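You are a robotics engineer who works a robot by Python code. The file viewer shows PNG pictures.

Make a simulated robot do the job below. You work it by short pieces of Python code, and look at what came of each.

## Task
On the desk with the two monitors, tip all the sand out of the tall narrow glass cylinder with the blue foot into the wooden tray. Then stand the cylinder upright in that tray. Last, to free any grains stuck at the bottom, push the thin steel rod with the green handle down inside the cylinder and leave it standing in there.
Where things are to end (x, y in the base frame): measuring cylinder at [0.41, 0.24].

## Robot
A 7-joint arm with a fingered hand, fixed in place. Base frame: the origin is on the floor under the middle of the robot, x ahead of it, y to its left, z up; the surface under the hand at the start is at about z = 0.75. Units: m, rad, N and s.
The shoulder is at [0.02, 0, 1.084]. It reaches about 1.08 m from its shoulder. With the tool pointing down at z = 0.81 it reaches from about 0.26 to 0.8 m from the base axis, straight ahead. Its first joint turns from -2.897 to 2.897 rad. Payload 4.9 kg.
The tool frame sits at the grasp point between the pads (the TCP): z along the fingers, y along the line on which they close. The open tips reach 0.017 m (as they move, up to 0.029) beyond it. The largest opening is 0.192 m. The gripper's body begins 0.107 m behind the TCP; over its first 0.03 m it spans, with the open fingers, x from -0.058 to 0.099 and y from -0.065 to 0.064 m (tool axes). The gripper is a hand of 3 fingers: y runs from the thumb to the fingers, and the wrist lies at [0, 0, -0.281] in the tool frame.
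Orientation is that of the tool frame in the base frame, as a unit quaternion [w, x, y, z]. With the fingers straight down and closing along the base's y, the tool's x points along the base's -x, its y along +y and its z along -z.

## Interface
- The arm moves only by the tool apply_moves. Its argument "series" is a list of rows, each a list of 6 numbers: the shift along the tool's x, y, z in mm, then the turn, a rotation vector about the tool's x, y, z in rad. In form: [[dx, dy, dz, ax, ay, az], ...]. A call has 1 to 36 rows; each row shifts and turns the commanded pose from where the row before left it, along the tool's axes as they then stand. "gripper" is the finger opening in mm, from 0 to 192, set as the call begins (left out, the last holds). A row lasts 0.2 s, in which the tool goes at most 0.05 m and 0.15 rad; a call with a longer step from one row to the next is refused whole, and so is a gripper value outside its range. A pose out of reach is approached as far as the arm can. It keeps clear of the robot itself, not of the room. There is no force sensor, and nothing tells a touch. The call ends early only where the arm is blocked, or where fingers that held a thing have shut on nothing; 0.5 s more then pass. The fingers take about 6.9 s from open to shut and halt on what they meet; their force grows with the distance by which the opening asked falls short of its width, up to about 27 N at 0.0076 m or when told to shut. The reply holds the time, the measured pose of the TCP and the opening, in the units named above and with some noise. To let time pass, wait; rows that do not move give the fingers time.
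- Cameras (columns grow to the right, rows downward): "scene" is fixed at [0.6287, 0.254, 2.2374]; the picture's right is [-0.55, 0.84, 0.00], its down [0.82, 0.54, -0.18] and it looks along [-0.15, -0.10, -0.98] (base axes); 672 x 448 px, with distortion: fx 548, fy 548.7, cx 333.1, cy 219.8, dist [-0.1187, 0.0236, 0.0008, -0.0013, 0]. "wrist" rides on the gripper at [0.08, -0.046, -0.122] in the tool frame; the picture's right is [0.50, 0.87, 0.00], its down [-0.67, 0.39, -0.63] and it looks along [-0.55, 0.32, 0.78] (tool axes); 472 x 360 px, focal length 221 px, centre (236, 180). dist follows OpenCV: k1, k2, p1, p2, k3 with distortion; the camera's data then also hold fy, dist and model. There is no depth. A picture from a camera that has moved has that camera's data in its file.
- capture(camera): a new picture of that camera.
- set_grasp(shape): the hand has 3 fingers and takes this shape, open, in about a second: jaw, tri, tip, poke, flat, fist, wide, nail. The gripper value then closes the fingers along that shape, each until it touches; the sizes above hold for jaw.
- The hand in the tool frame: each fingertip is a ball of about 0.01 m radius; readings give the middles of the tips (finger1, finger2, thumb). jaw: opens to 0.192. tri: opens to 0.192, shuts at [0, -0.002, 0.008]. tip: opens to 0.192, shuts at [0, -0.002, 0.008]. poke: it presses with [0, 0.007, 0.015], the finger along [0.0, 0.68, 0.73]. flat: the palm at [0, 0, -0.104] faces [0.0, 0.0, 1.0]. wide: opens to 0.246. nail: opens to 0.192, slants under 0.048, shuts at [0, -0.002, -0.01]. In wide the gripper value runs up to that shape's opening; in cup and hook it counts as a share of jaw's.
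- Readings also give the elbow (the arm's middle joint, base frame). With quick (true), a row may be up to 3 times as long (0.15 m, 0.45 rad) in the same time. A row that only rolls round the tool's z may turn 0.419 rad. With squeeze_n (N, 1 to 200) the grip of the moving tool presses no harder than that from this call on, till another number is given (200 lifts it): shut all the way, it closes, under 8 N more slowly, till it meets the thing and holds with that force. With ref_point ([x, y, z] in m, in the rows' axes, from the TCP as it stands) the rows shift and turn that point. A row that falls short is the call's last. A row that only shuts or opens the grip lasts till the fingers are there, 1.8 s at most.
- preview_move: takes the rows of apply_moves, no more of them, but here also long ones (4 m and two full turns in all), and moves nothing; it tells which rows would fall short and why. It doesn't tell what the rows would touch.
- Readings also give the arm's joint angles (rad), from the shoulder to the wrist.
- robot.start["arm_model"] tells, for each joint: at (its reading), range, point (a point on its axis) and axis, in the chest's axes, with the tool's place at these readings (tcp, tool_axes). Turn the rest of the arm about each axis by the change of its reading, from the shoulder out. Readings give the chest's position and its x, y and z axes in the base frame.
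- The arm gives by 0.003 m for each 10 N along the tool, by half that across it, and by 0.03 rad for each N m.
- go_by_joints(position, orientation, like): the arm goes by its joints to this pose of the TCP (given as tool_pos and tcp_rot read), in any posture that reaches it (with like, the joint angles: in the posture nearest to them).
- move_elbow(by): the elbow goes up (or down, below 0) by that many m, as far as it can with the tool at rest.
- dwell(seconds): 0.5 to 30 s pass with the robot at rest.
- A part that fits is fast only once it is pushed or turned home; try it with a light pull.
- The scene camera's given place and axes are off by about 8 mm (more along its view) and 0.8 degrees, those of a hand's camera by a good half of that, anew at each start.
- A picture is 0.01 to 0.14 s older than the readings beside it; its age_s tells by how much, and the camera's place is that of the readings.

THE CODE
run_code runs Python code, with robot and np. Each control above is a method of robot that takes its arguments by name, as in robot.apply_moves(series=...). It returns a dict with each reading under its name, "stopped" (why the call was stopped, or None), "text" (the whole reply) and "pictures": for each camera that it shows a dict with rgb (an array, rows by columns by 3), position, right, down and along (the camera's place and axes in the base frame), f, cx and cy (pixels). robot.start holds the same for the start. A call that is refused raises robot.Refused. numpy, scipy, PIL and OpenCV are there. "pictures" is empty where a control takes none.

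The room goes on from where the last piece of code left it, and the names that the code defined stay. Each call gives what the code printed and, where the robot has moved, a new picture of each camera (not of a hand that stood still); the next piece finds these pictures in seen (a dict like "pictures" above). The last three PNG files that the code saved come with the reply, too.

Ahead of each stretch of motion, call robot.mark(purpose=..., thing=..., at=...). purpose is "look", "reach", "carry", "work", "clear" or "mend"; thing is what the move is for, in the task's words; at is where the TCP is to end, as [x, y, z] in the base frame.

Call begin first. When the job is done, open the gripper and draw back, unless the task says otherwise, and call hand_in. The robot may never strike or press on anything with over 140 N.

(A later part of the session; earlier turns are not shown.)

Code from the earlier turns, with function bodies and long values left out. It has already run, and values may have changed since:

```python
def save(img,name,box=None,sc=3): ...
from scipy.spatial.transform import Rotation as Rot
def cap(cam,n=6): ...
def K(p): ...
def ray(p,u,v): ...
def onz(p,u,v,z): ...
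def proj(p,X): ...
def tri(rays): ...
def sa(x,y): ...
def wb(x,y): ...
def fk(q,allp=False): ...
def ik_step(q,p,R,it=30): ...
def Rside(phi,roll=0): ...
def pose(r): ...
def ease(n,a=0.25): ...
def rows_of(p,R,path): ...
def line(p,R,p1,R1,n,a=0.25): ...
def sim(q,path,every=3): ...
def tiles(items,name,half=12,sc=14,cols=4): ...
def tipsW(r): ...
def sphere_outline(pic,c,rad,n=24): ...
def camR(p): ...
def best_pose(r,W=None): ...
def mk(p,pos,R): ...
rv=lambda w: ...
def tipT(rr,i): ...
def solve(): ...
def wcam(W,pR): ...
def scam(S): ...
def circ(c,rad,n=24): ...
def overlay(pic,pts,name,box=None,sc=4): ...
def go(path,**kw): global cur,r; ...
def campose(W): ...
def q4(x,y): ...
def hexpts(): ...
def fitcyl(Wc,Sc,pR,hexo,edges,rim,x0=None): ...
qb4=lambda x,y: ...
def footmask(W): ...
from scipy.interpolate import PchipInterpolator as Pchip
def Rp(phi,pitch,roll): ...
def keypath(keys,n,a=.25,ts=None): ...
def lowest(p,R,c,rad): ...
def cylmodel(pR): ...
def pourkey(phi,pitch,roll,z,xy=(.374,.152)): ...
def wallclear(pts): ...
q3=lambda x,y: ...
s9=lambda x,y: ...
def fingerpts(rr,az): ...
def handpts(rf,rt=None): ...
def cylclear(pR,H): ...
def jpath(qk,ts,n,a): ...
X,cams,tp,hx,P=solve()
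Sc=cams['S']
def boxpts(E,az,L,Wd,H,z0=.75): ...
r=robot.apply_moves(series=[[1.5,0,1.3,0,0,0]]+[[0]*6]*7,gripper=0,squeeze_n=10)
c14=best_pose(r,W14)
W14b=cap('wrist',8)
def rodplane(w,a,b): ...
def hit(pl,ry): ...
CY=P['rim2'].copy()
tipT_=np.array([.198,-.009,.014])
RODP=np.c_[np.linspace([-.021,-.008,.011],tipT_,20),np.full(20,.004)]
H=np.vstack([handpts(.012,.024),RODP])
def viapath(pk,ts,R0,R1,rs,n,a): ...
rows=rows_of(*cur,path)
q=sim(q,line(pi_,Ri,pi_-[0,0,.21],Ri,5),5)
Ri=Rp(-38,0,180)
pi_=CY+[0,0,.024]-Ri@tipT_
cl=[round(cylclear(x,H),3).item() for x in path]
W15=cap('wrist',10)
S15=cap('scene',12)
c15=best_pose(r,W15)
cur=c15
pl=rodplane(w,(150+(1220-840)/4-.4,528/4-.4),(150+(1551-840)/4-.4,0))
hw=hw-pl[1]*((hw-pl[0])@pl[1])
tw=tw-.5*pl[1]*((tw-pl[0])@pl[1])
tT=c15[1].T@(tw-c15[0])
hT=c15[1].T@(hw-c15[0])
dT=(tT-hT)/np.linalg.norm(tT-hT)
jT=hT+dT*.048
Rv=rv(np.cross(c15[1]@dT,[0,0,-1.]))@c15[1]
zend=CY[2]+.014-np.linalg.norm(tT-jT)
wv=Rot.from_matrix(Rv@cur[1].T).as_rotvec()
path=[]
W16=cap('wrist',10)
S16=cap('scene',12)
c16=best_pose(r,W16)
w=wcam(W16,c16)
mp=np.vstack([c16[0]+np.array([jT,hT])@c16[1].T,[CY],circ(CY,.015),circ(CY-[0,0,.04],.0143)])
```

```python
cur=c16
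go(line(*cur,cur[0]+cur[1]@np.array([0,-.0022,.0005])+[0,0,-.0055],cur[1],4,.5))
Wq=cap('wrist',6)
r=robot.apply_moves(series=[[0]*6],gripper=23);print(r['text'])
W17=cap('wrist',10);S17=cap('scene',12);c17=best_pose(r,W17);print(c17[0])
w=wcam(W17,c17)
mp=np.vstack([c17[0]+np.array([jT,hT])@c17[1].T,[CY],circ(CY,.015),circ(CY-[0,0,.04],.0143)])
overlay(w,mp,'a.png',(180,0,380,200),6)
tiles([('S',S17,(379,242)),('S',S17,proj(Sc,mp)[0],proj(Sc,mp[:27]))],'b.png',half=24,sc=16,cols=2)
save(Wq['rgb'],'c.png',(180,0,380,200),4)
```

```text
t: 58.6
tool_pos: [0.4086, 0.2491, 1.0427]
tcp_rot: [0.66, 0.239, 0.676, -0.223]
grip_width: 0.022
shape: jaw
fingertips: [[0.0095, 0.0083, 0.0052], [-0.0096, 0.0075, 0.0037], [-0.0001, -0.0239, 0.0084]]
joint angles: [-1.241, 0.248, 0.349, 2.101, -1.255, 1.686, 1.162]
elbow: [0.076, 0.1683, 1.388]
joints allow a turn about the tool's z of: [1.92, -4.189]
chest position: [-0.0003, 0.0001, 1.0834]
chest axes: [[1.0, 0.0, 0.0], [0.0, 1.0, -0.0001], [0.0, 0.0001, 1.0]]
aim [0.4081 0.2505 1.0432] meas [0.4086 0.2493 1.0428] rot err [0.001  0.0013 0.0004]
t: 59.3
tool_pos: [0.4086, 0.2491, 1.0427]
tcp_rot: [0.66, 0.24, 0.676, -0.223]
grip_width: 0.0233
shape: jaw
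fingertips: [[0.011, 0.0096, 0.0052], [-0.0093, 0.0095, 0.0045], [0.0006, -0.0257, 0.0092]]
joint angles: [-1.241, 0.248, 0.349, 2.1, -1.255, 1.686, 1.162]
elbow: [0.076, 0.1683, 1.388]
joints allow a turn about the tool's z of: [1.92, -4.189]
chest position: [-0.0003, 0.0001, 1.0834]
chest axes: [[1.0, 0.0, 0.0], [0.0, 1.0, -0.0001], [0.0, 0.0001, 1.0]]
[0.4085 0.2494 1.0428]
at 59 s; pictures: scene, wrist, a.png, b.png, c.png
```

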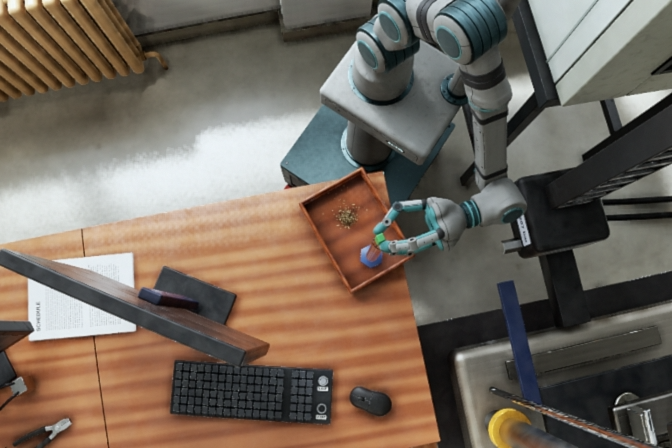

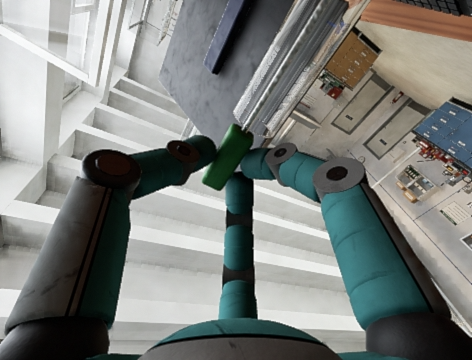

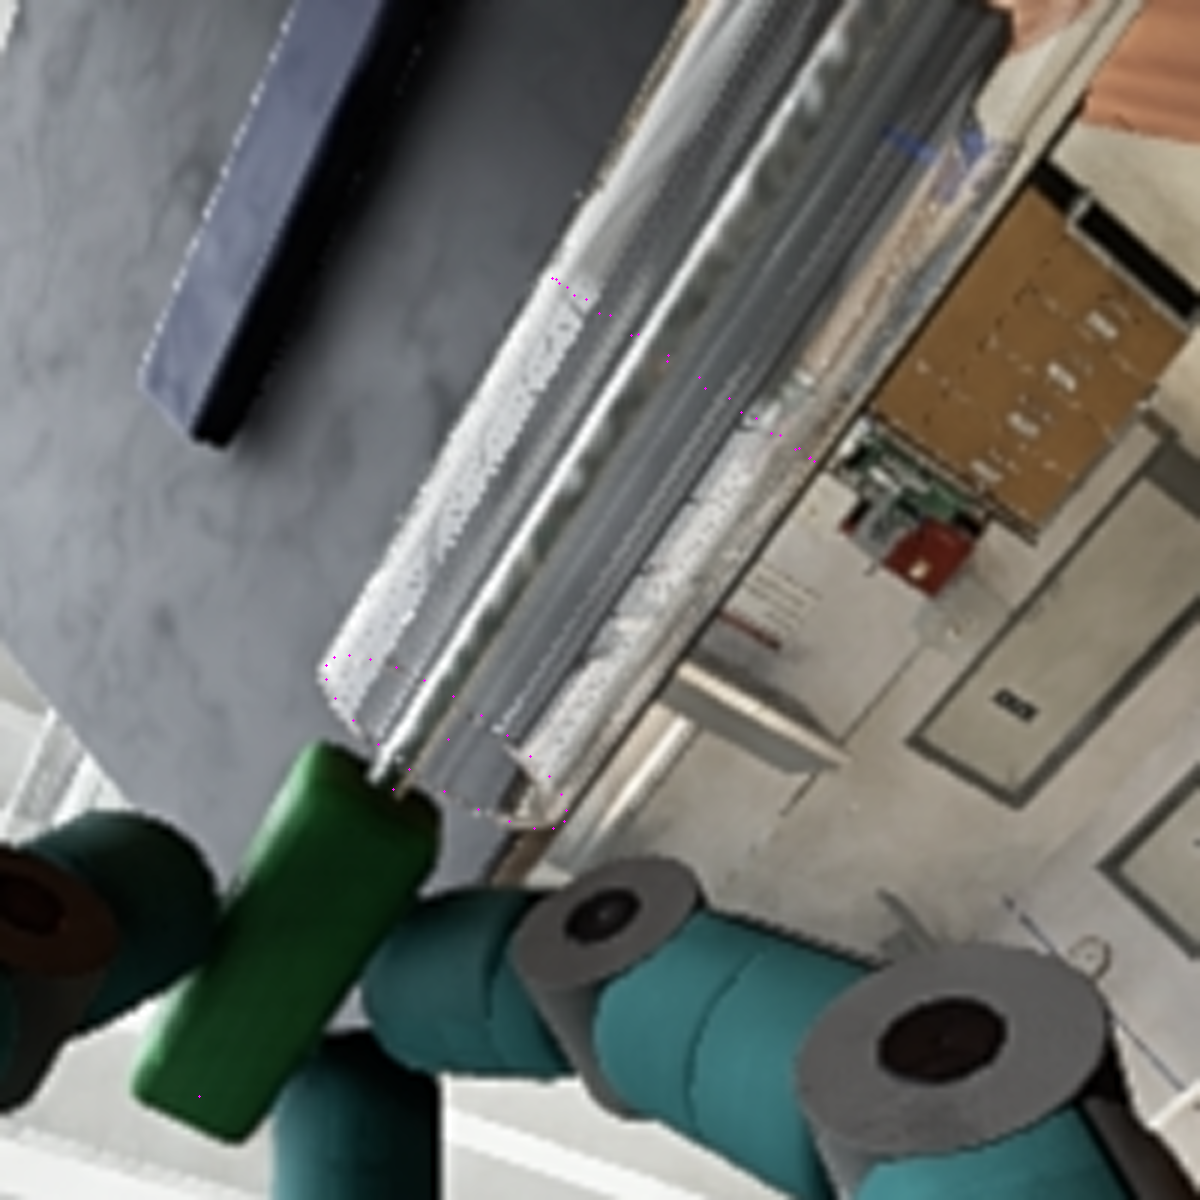

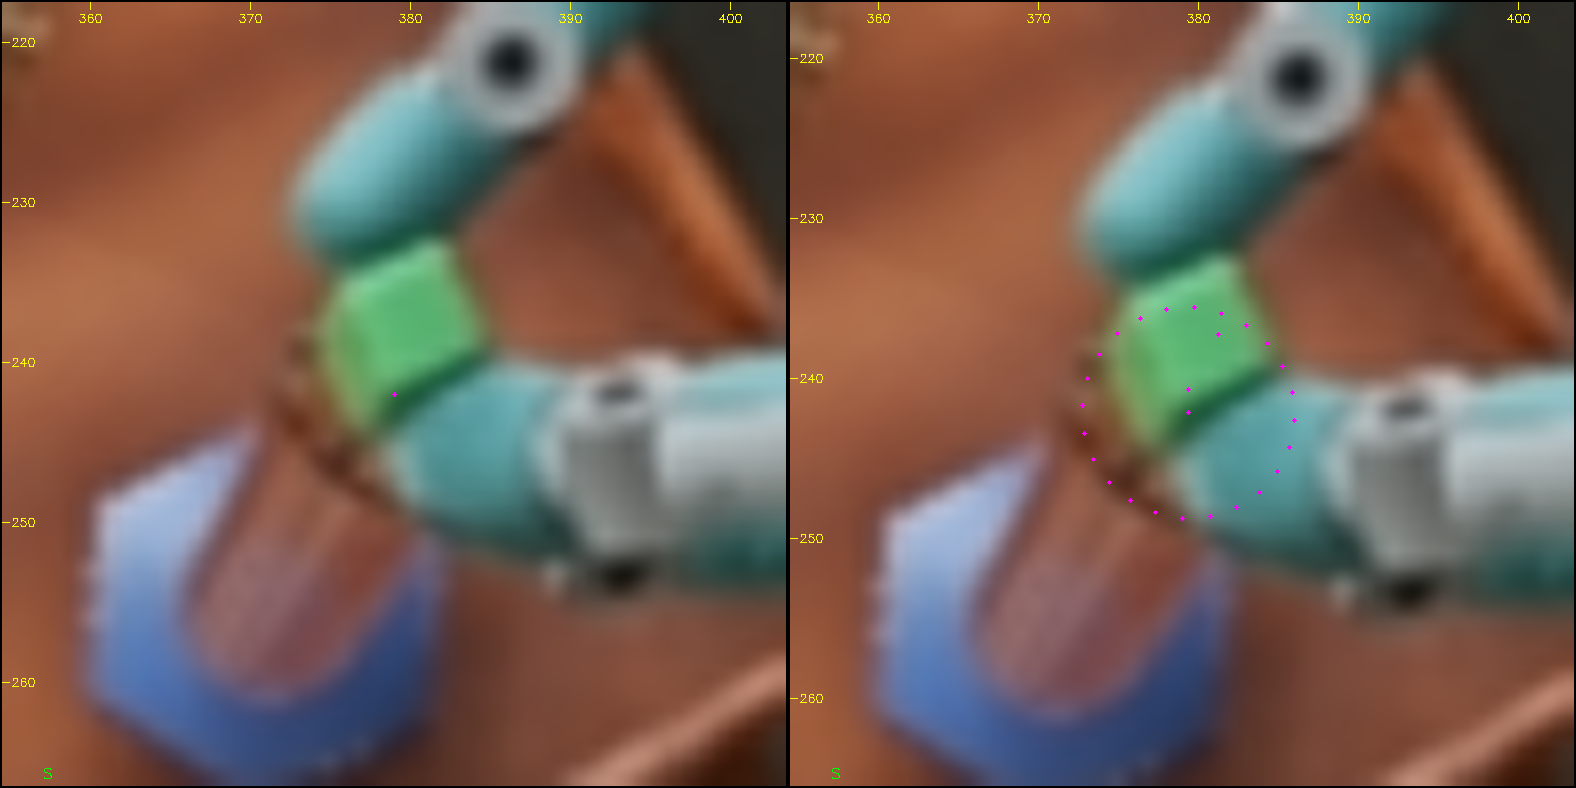

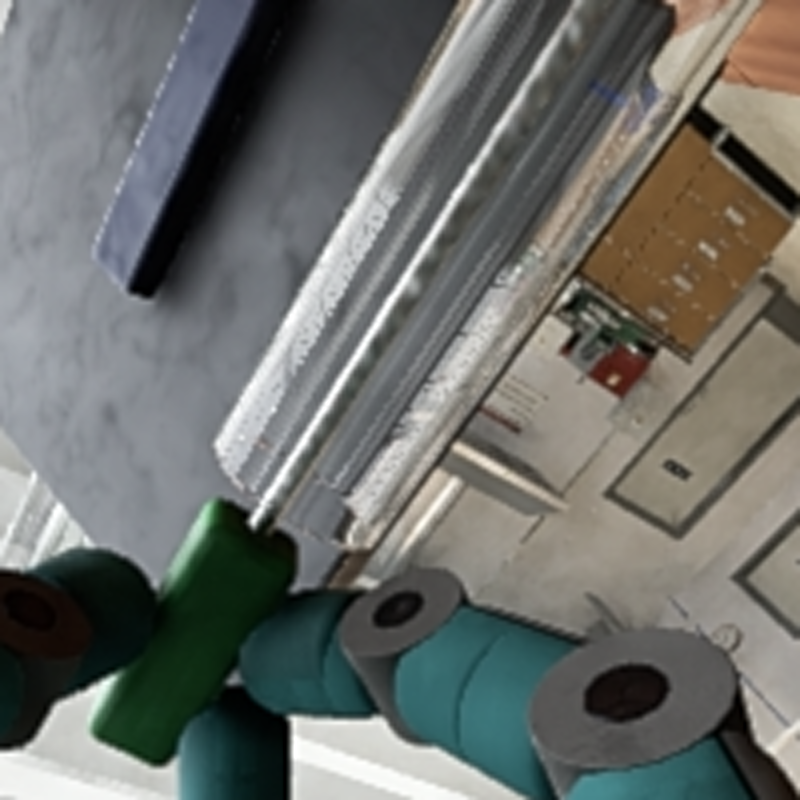

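```python
cur=c17
go(line(*cur,cur[0]+cur[1]@np.array([0,.0024,-.0005])+[0,0,-.0028],cur[1],4,.5))
W18=cap('wrist',10);S18=cap('scene',12);c18=best_pose(r,W18);print(c18[0],c18[1].T@(CY-c18[0]))
w=wcam(W18,c18)
mp=np.vstack([c18[0]+np.array([jT,hT])@c18[1].T,[CY],circ(CY,.015),circ(CY-[0,0,.04],.0143)])
overlay(w,mp,'a.png',(180,0,380,200),6)
tiles([('S',S18,(379,242)),('S',S18,proj(Sc,mp)[0],proj(Sc,mp[:27]))],'b.png',half=24,sc=16,cols=2)
print(proj(Sc,[*CY[:2],c18[0][2]-.003]))
```

```text
t: 60.5
tool_pos: [0.4093, 0.2511, 1.0404]
tcp_rot: [0.661, 0.239, 0.676, -0.223]
grip_width: 0.0215
shape: jaw
fingertips: [[0.011, 0.0096, 0.0052], [-0.0101, 0.0091, 0.0046], [-0.0002, -0.0242, 0.0076]]
joint angles: [-1.239, 0.258, 0.351, 2.091, -1.255, 1.684, 1.168]
elbow: [0.0801, 0.1737, 1.3836]
joints allow a turn about the tool's z of: [1.92, -4.189]
chest position: [-0.0003, 0.0001, 1.0834]
chest axes: [[1.0, 0.0, 0.0], [0.0, 1.0, -0.0001], [0.0, 0.0001, 1.0]]
aim [0.4096 0.2516 1.04  ] meas [0.4096 0.2513 1.0402] rot err [ 0.0003 -0.001   0.0001]
[0.4096 0.2514 1.0401] [ 0.032  -0.0084  0.0098]
[[380.5405 240.2075]]
at 61 s; pictures: scene, wrist, a.png, b.png
```

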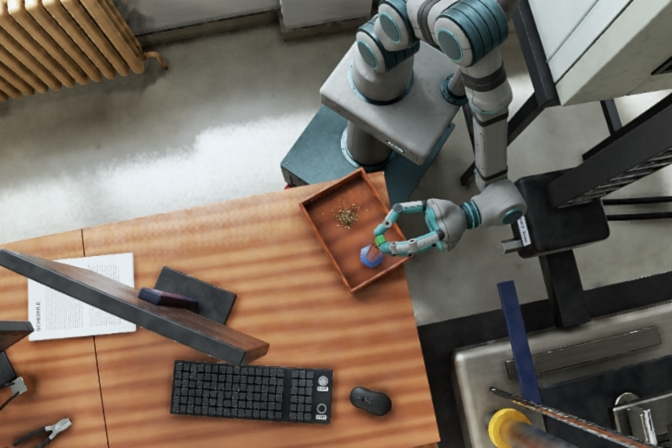

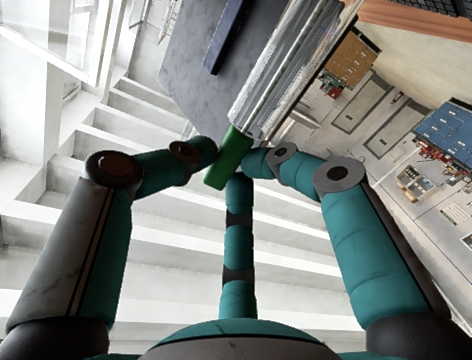

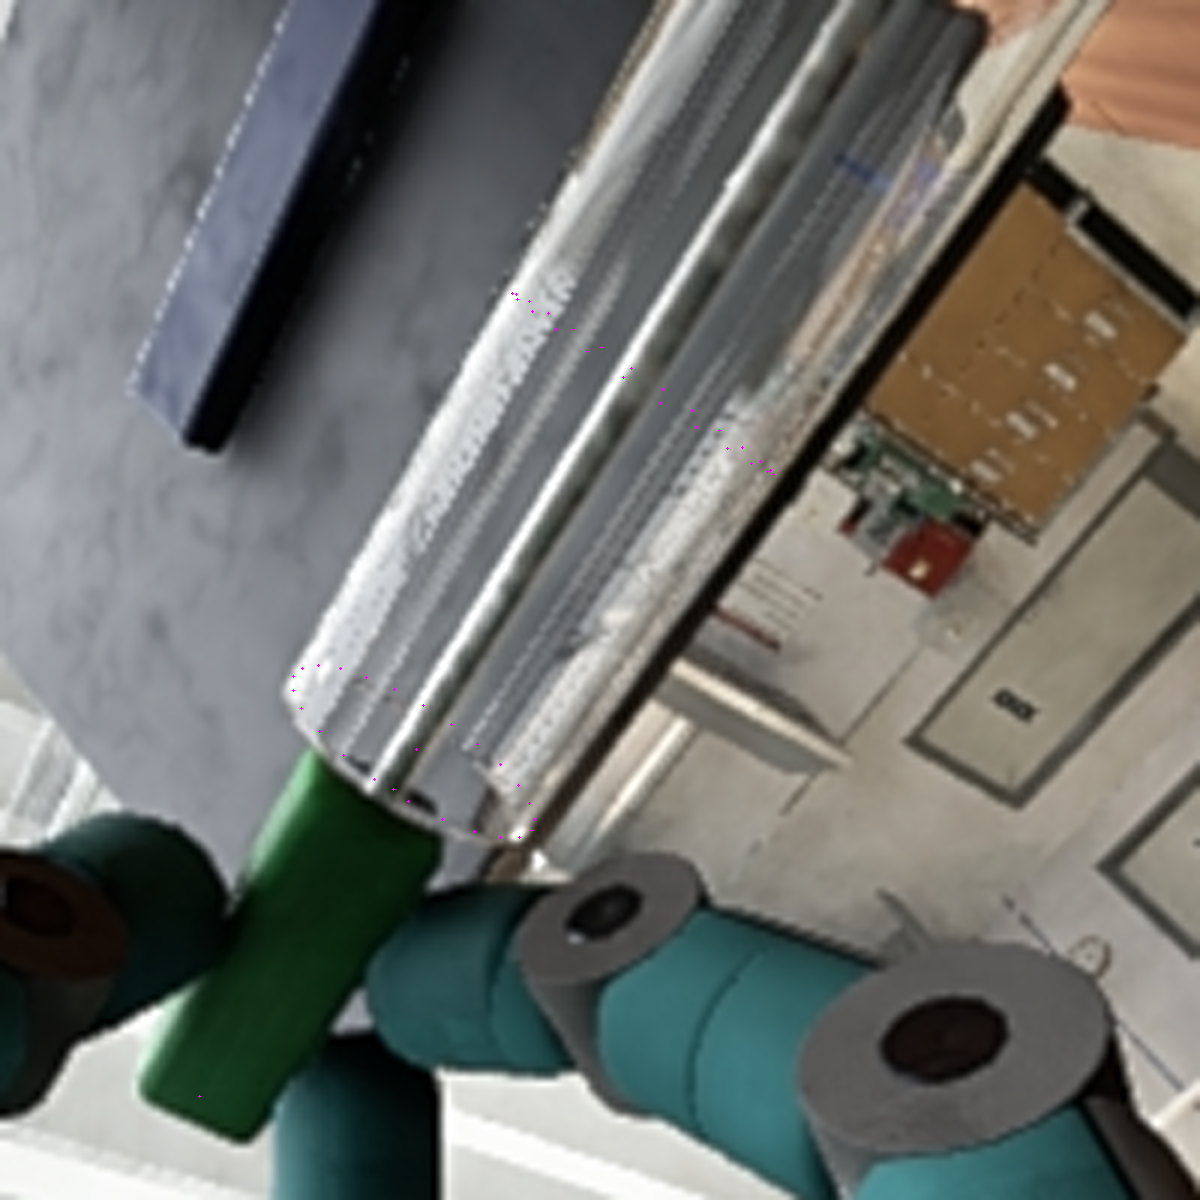

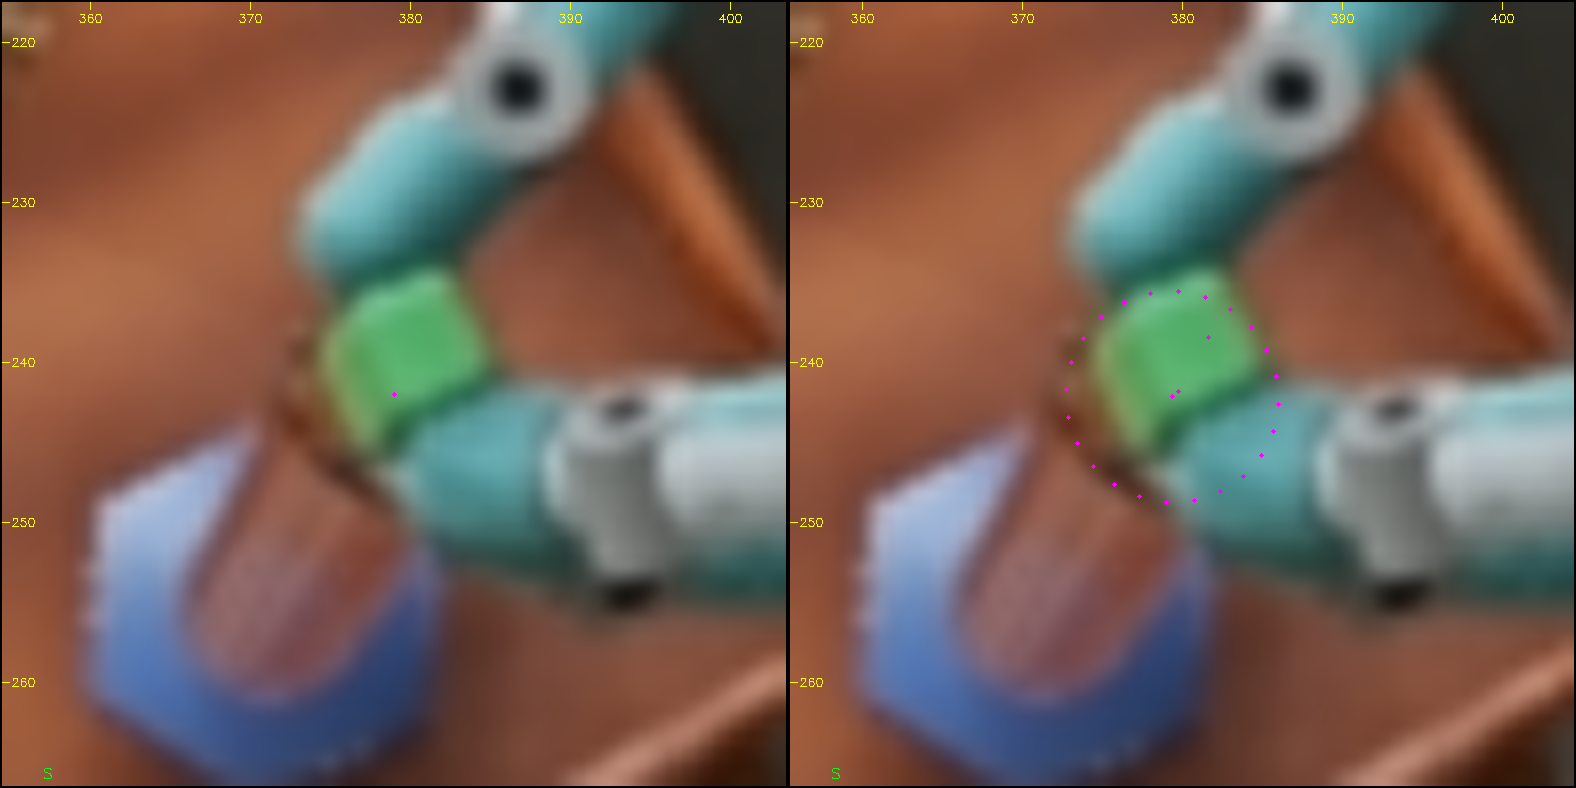

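```python
r=robot.apply_moves(series=[[0]*6,[-2,0,0,0,0,0],[0]*6],gripper=27);print(r['text'])
W19=cap('wrist',6);S19=cap('scene',6);W19=cap('wrist',4);S19=cap('scene',8);c19=best_pose(r,W19);print(c19[0])
w=wcam(W19,c19)
mp=np.vstack([[CY],circ(CY,.015),circ(CY-[0,0,.04],.0143)])
overlay(w,mp,'a.png',(180,0,380,200),6)
tiles([('S',S19,(379,242)),('S',S19,proj(Sc,mp)[0],proj(Sc,mp[:25]))],'b.png',half=24,sc=16,cols=2)
```

```text
t: 61.7
tool_pos: [0.4097, 0.2516, 1.0414]
tcp_rot: [0.66, 0.239, 0.676, -0.223]
grip_width: 0.0283
shape: jaw
fingertips: [[0.0131, 0.0095, 0.0045], [-0.0143, 0.01, 0.005], [0.0001, -0.0242, 0.0077]]
joint angles: [-1.239, 0.255, 0.349, 2.093, -1.255, 1.686, 1.164]
elbow: [0.0801, 0.1698, 1.387]
joints allow a turn about the tool's z of: [1.92, -4.189]
chest position: [-0.0003, 0.0001, 1.0834]
chest axes: [[1.0, 0.0, 0.0], [0.0, 1.0, -0.0001], [0.0, 0.0001, 1.0]]
[0.4099 0.2509 1.0412]
at 62 s; pictures: scene, wrist, a.png, b.png
```

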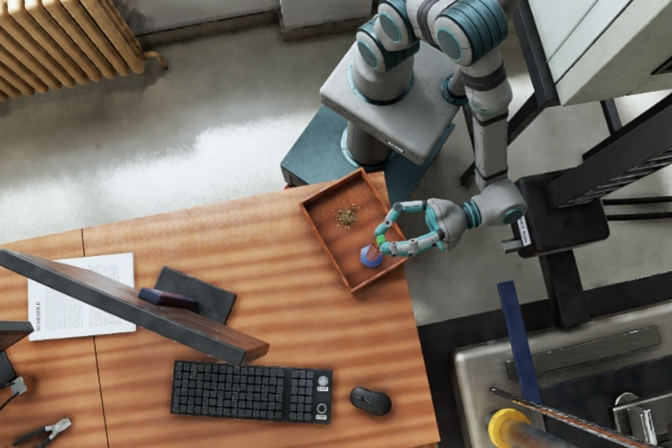

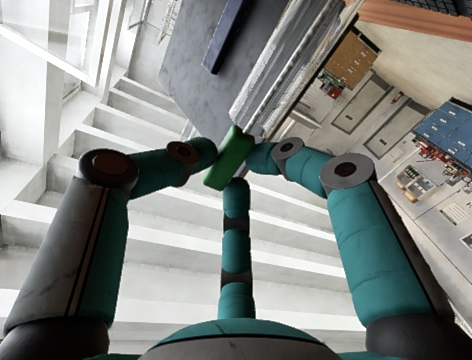

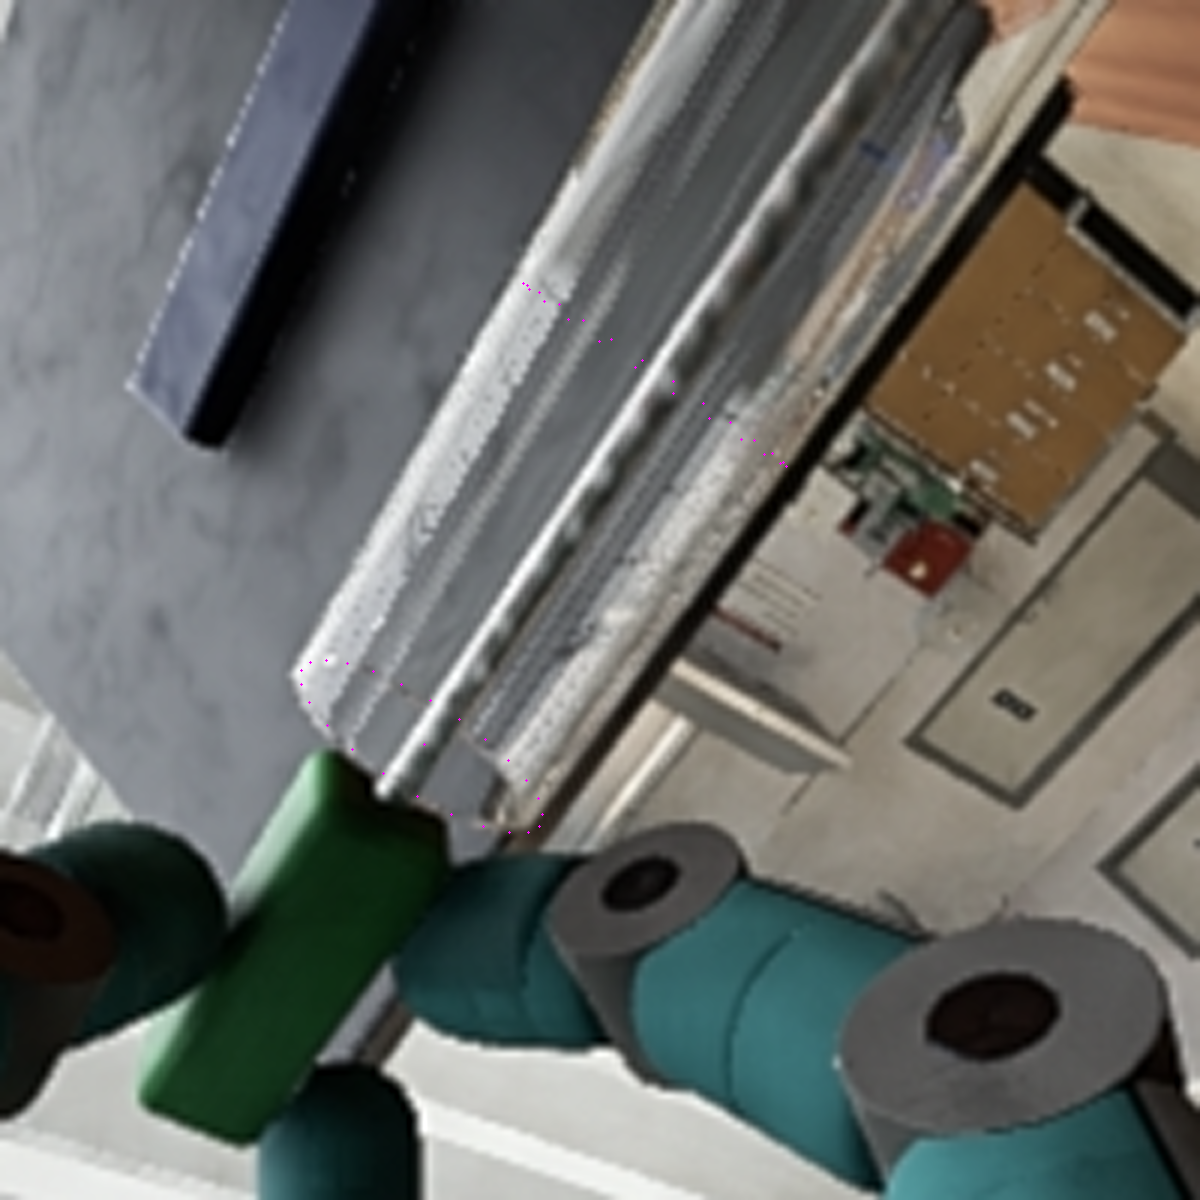

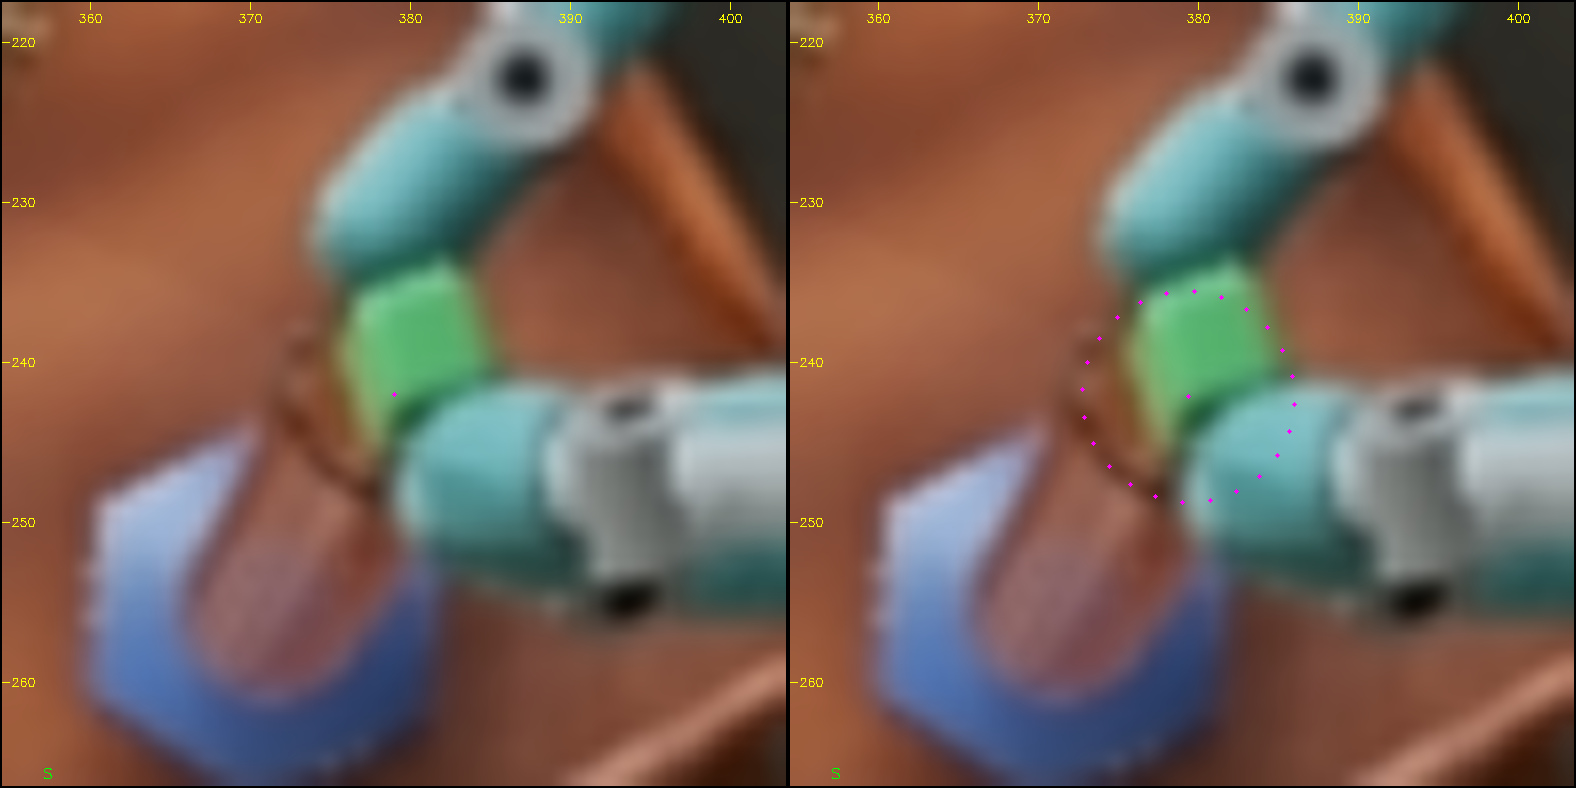

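```python
W20=cap('wrist',8);S20=cap('scene',14)
from scipy.ndimage import map_coordinates
def gprof(S,c,dirn):
    a=S['rgb'].astype(float);g=a[...,1]-a[...,0];dirn=np.array(dirn)/np.linalg.norm(dirn);t=np.linspace(-9,9,181);out=[]
    for o in (-1,0,1):
        pp=np.array(c)+t[:,None]*dirn+o*np.array([-dirn[1],dirn[0]])
        out.append(map_coordinates(g,[pp[:,1],pp[:,0]],order=1))
    v=np.mean(out,0);th=(v.max()+(v[:15].mean()+v[-15:].mean())/2)/2;i=np.where(v>th)[0];return t[i[0]].round(2),t[i[-1]].round(2)
for nm,S,c in [('16',S16,c16),('17',S17,c17),('18',S18,c18),('19',S19,c19),('20',S20,c19)]:
    z=c[0][2];zz=c[1][:,2].copy();zz[2]=0
    mid=proj(Sc,[*CY[:2],z-.003])[0];dirn=np.array([-.9,.43])
    pn=proj(Sc,np.array([*CY[:2],z+.021])-zz*.008)[0];pf=proj(Sc,np.array([*CY[:2],z-.027])+zz*.008)[0]
    print(nm,'near,far px',gprof(S,mid-[.2,.5],dirn),'centred',round((pn-mid)@dirn,2),round((pf-mid)@dirn,2))
save(np.hstack([W18['rgb'][0:210,190:370],W19['rgb'][0:210,190:370],W20['rgb'][0:210,190:370]]),'a.png',None,3)
```

```text
16 near,far px (np.float64(-5.2), np.float64(4.3)) centred -5.28 5.09
17 near,far px (np.float64(-4.3), np.float64(5.1)) centred -5.25 5.05
18 near,far px (np.float64(-4.2), np.float64(5.1)) centred -5.24 5.04
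19 near,far px (np.float64(-4.5), np.float64(4.0)) centred -5.24 5.05
20 near,far px (np.float64(-4.4), np.float64(4.0)) centred -5.24 5.05
at 62 s; pictures: a.png
```

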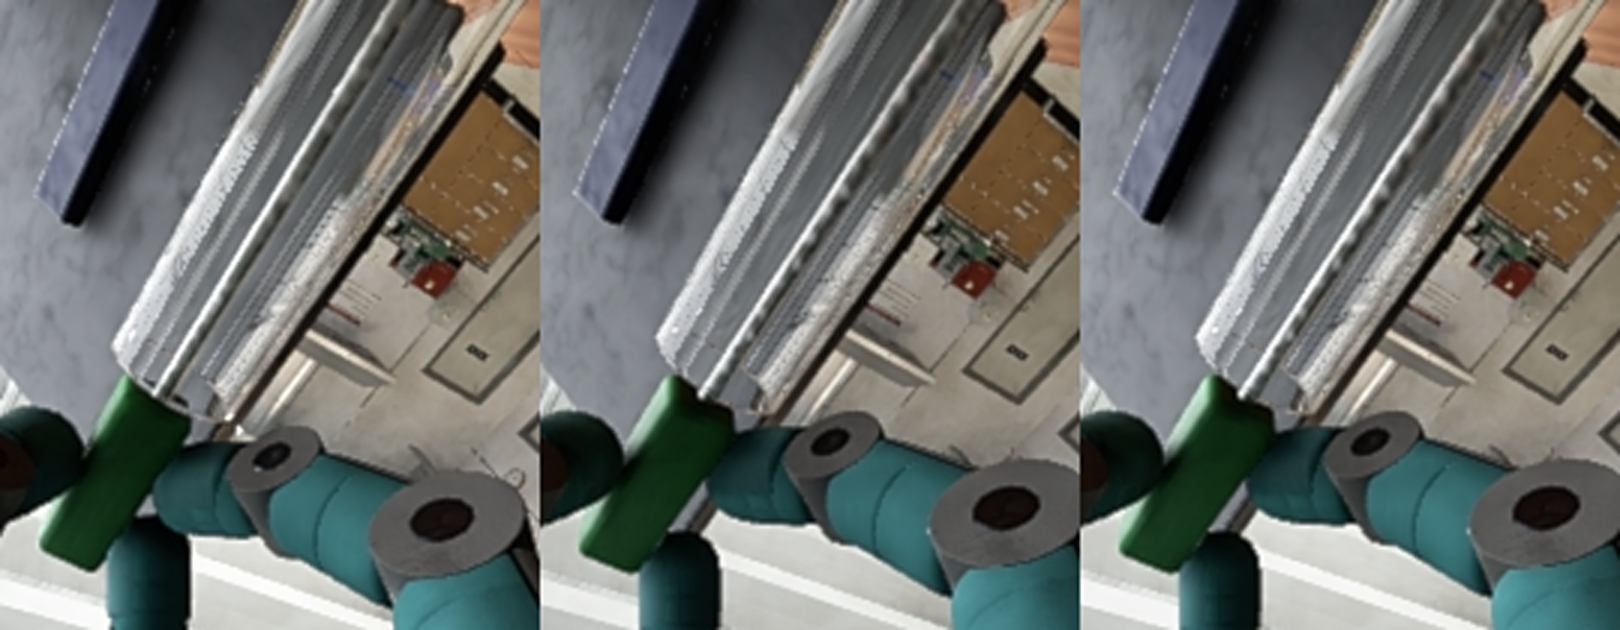

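```python
r=robot.apply_moves(series=[[0,0,.8,0,0,0],[0,0,.6,0,0,0],[0]*6]);print(r['tool_pos'],r['grip_width'],r['fingertips'])
Sx=cap('scene',10);Wx=cap('wrist',4);mid=proj(Sc,[*CY[:2],1.0385])[0];g=gprof(Sx,mid-[.2,.5],[-.9,.43]);print(g)
save(Wx['rgb'],'c.png',(180,0,380,200),4)
if 4.3<=g[1]<=5.2:
    r=robot.apply_moves(series=[[0]*6],gripper=36);print(r['text'])
W21=cap('wrist',6);S21=cap('scene',6);W21=cap('wrist',4);S21=cap('scene',8);c21=best_pose(r,W21);print(c21[0])
overlay(wcam(W21,c21),mp,'a.png',(180,0,380,200),6)
tiles([('S',S21,(379,242)),('S',S21,proj(Sc,mp)[0],proj(Sc,mp[:25]))],'b.png',half=24,sc=16,cols=2)
```

```text
[0.4123, 0.2493, 1.0417] 0.0275 [[0.0146, 0.0101, 0.0049], [-0.0145, 0.0101, 0.0056], [0.0001, -0.0257, 0.0084]]
(np.float64(-3.4), np.float64(5.4))
[0.412  0.2501 1.0421]
at 63 s; pictures: scene, wrist, c.png, a.png, b.png
```

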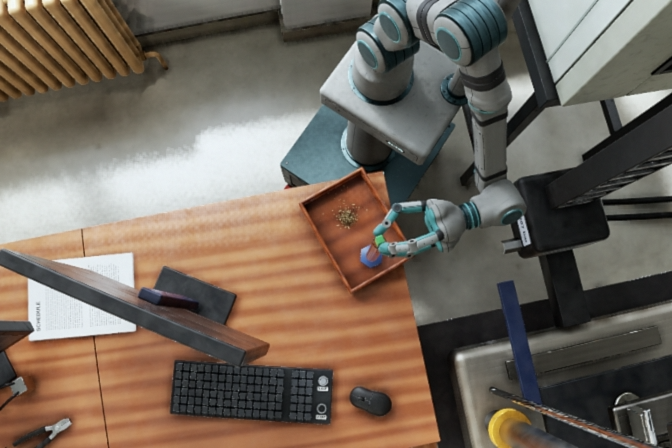

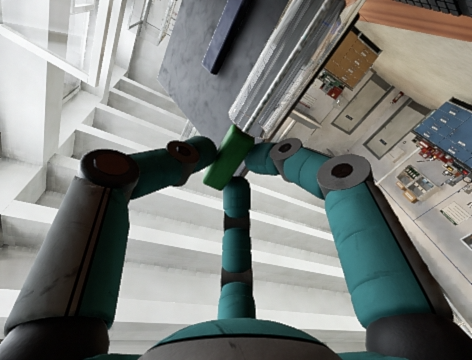

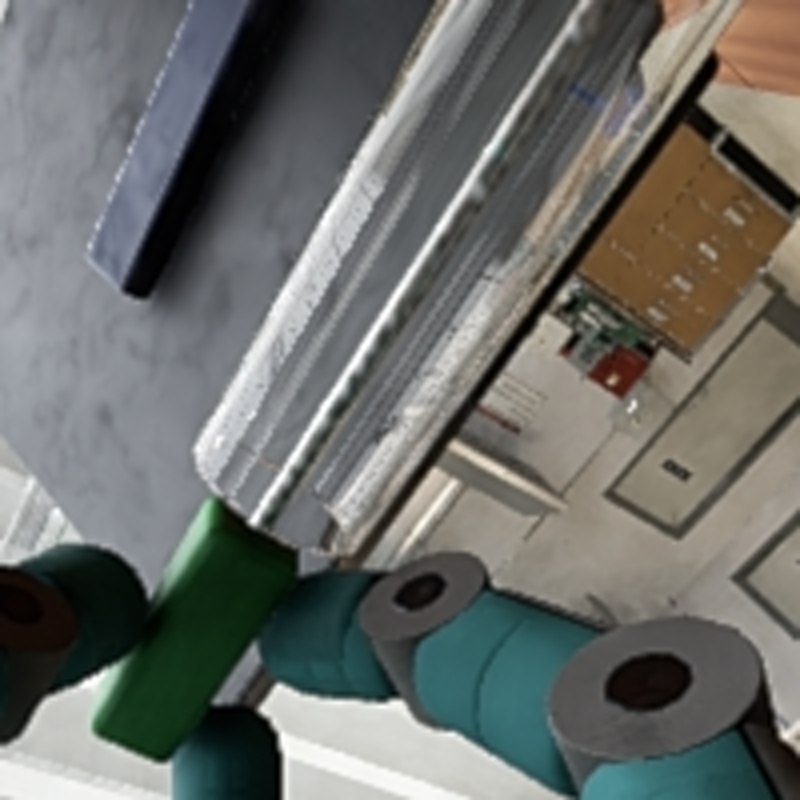

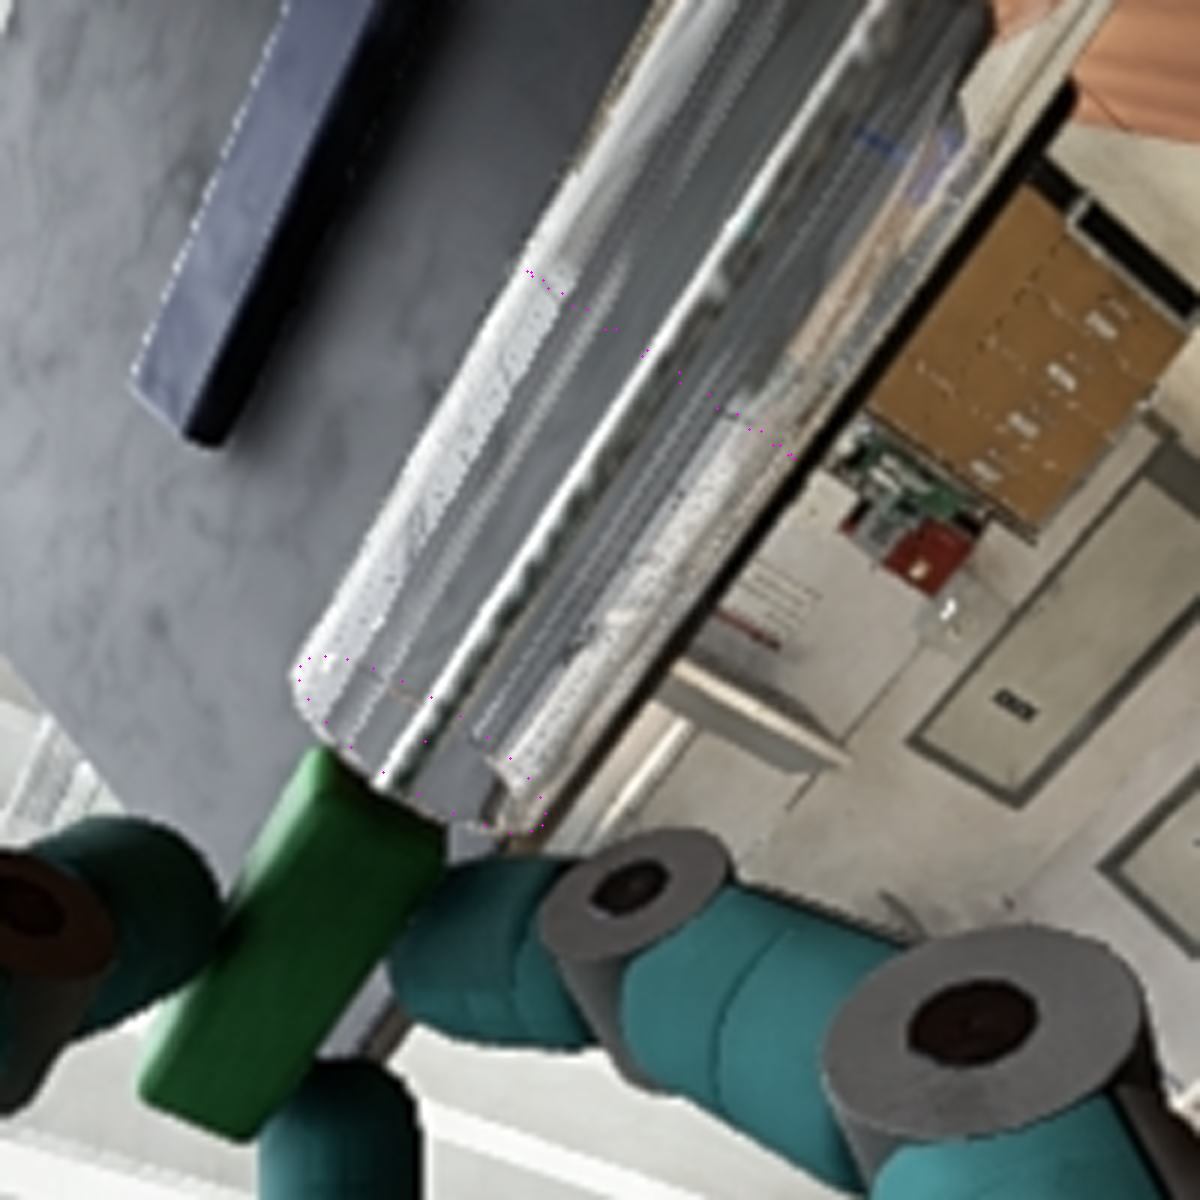

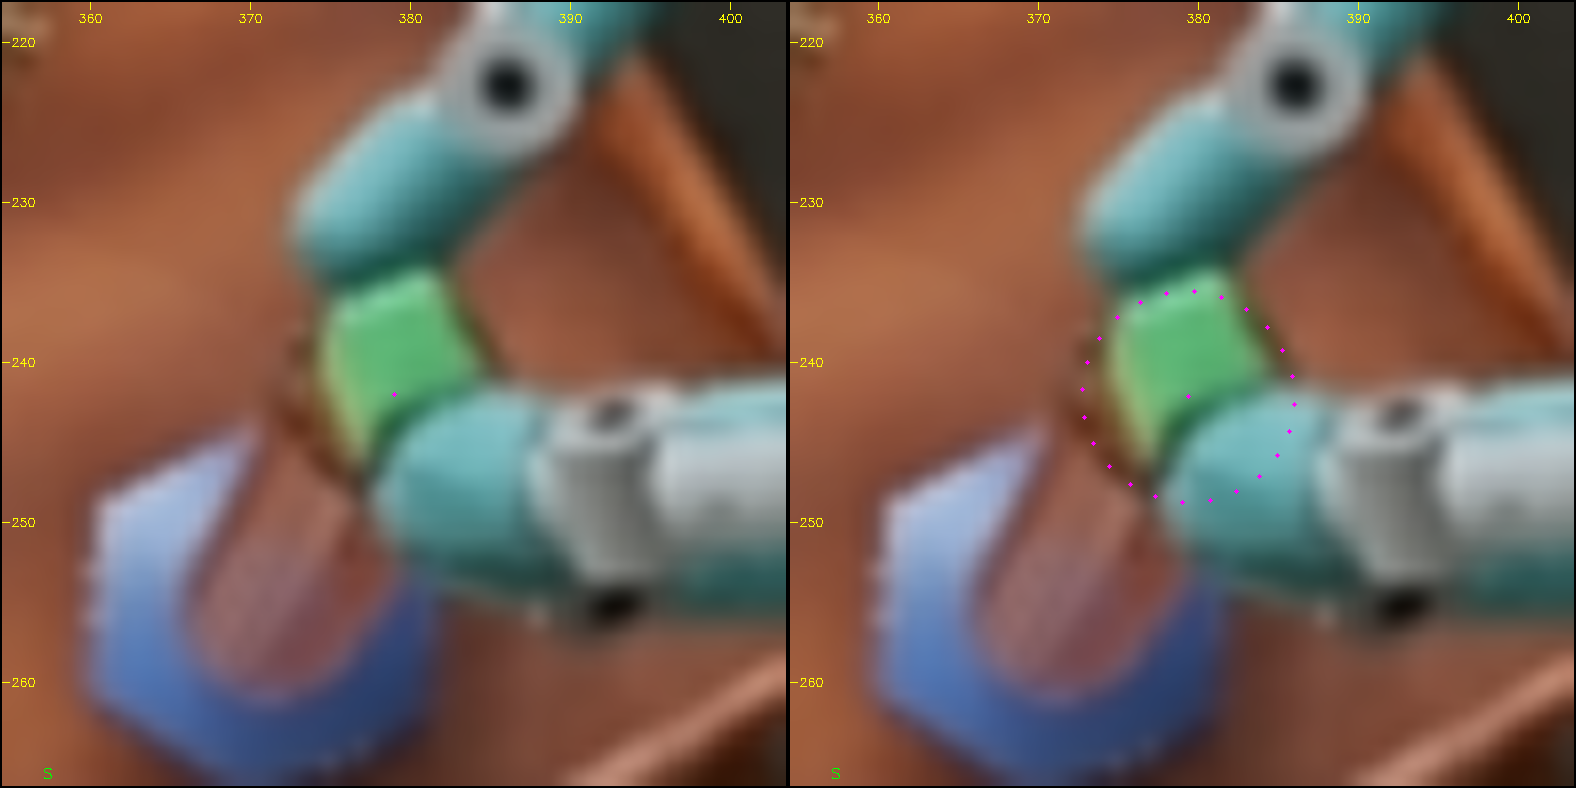

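```python
r=robot.apply_moves(series=[[0]*6],gripper=36);print(r['text'])
W22=cap('wrist',6);S22=cap('scene',6);W22=cap('wrist',4);S22=cap('scene',8);c22=best_pose(r,W22);print(c22[0])
overlay(wcam(W22,c22),mp,'a.png',(180,0,380,200),6)
tiles([('S',S22,(379,242)),('S',S22,proj(Sc,mp)[0],proj(Sc,mp[:25]))],'b.png',half=24,sc=16,cols=2)
```

```text
t: 63.6
tool_pos: [0.4123, 0.2494, 1.0418]
tcp_rot: [0.661, 0.238, 0.676, -0.223]
grip_width: 0.0353
shape: jaw
fingertips: [[0.0239, 0.0146, 0.0084], [-0.0244, 0.014, 0.0079], [-0.0001, -0.0283, 0.0077]]
joint angles: [-1.234, 0.253, 0.349, 2.093, -1.26, 1.684, 1.162]
elbow: [0.0777, 0.1707, 1.3853]
joints allow a turn about the tool's z of: [1.92, -4.189]
chest position: [-0.0003, 0.0001, 1.0834]
chest axes: [[1.0, 0.0, 0.0], [0.0, 1.0, -0.0001], [0.0, 0.0001, 1.0]]
[0.412  0.2501 1.0422]
at 64 s; pictures: scene, wrist, a.png, b.png
```

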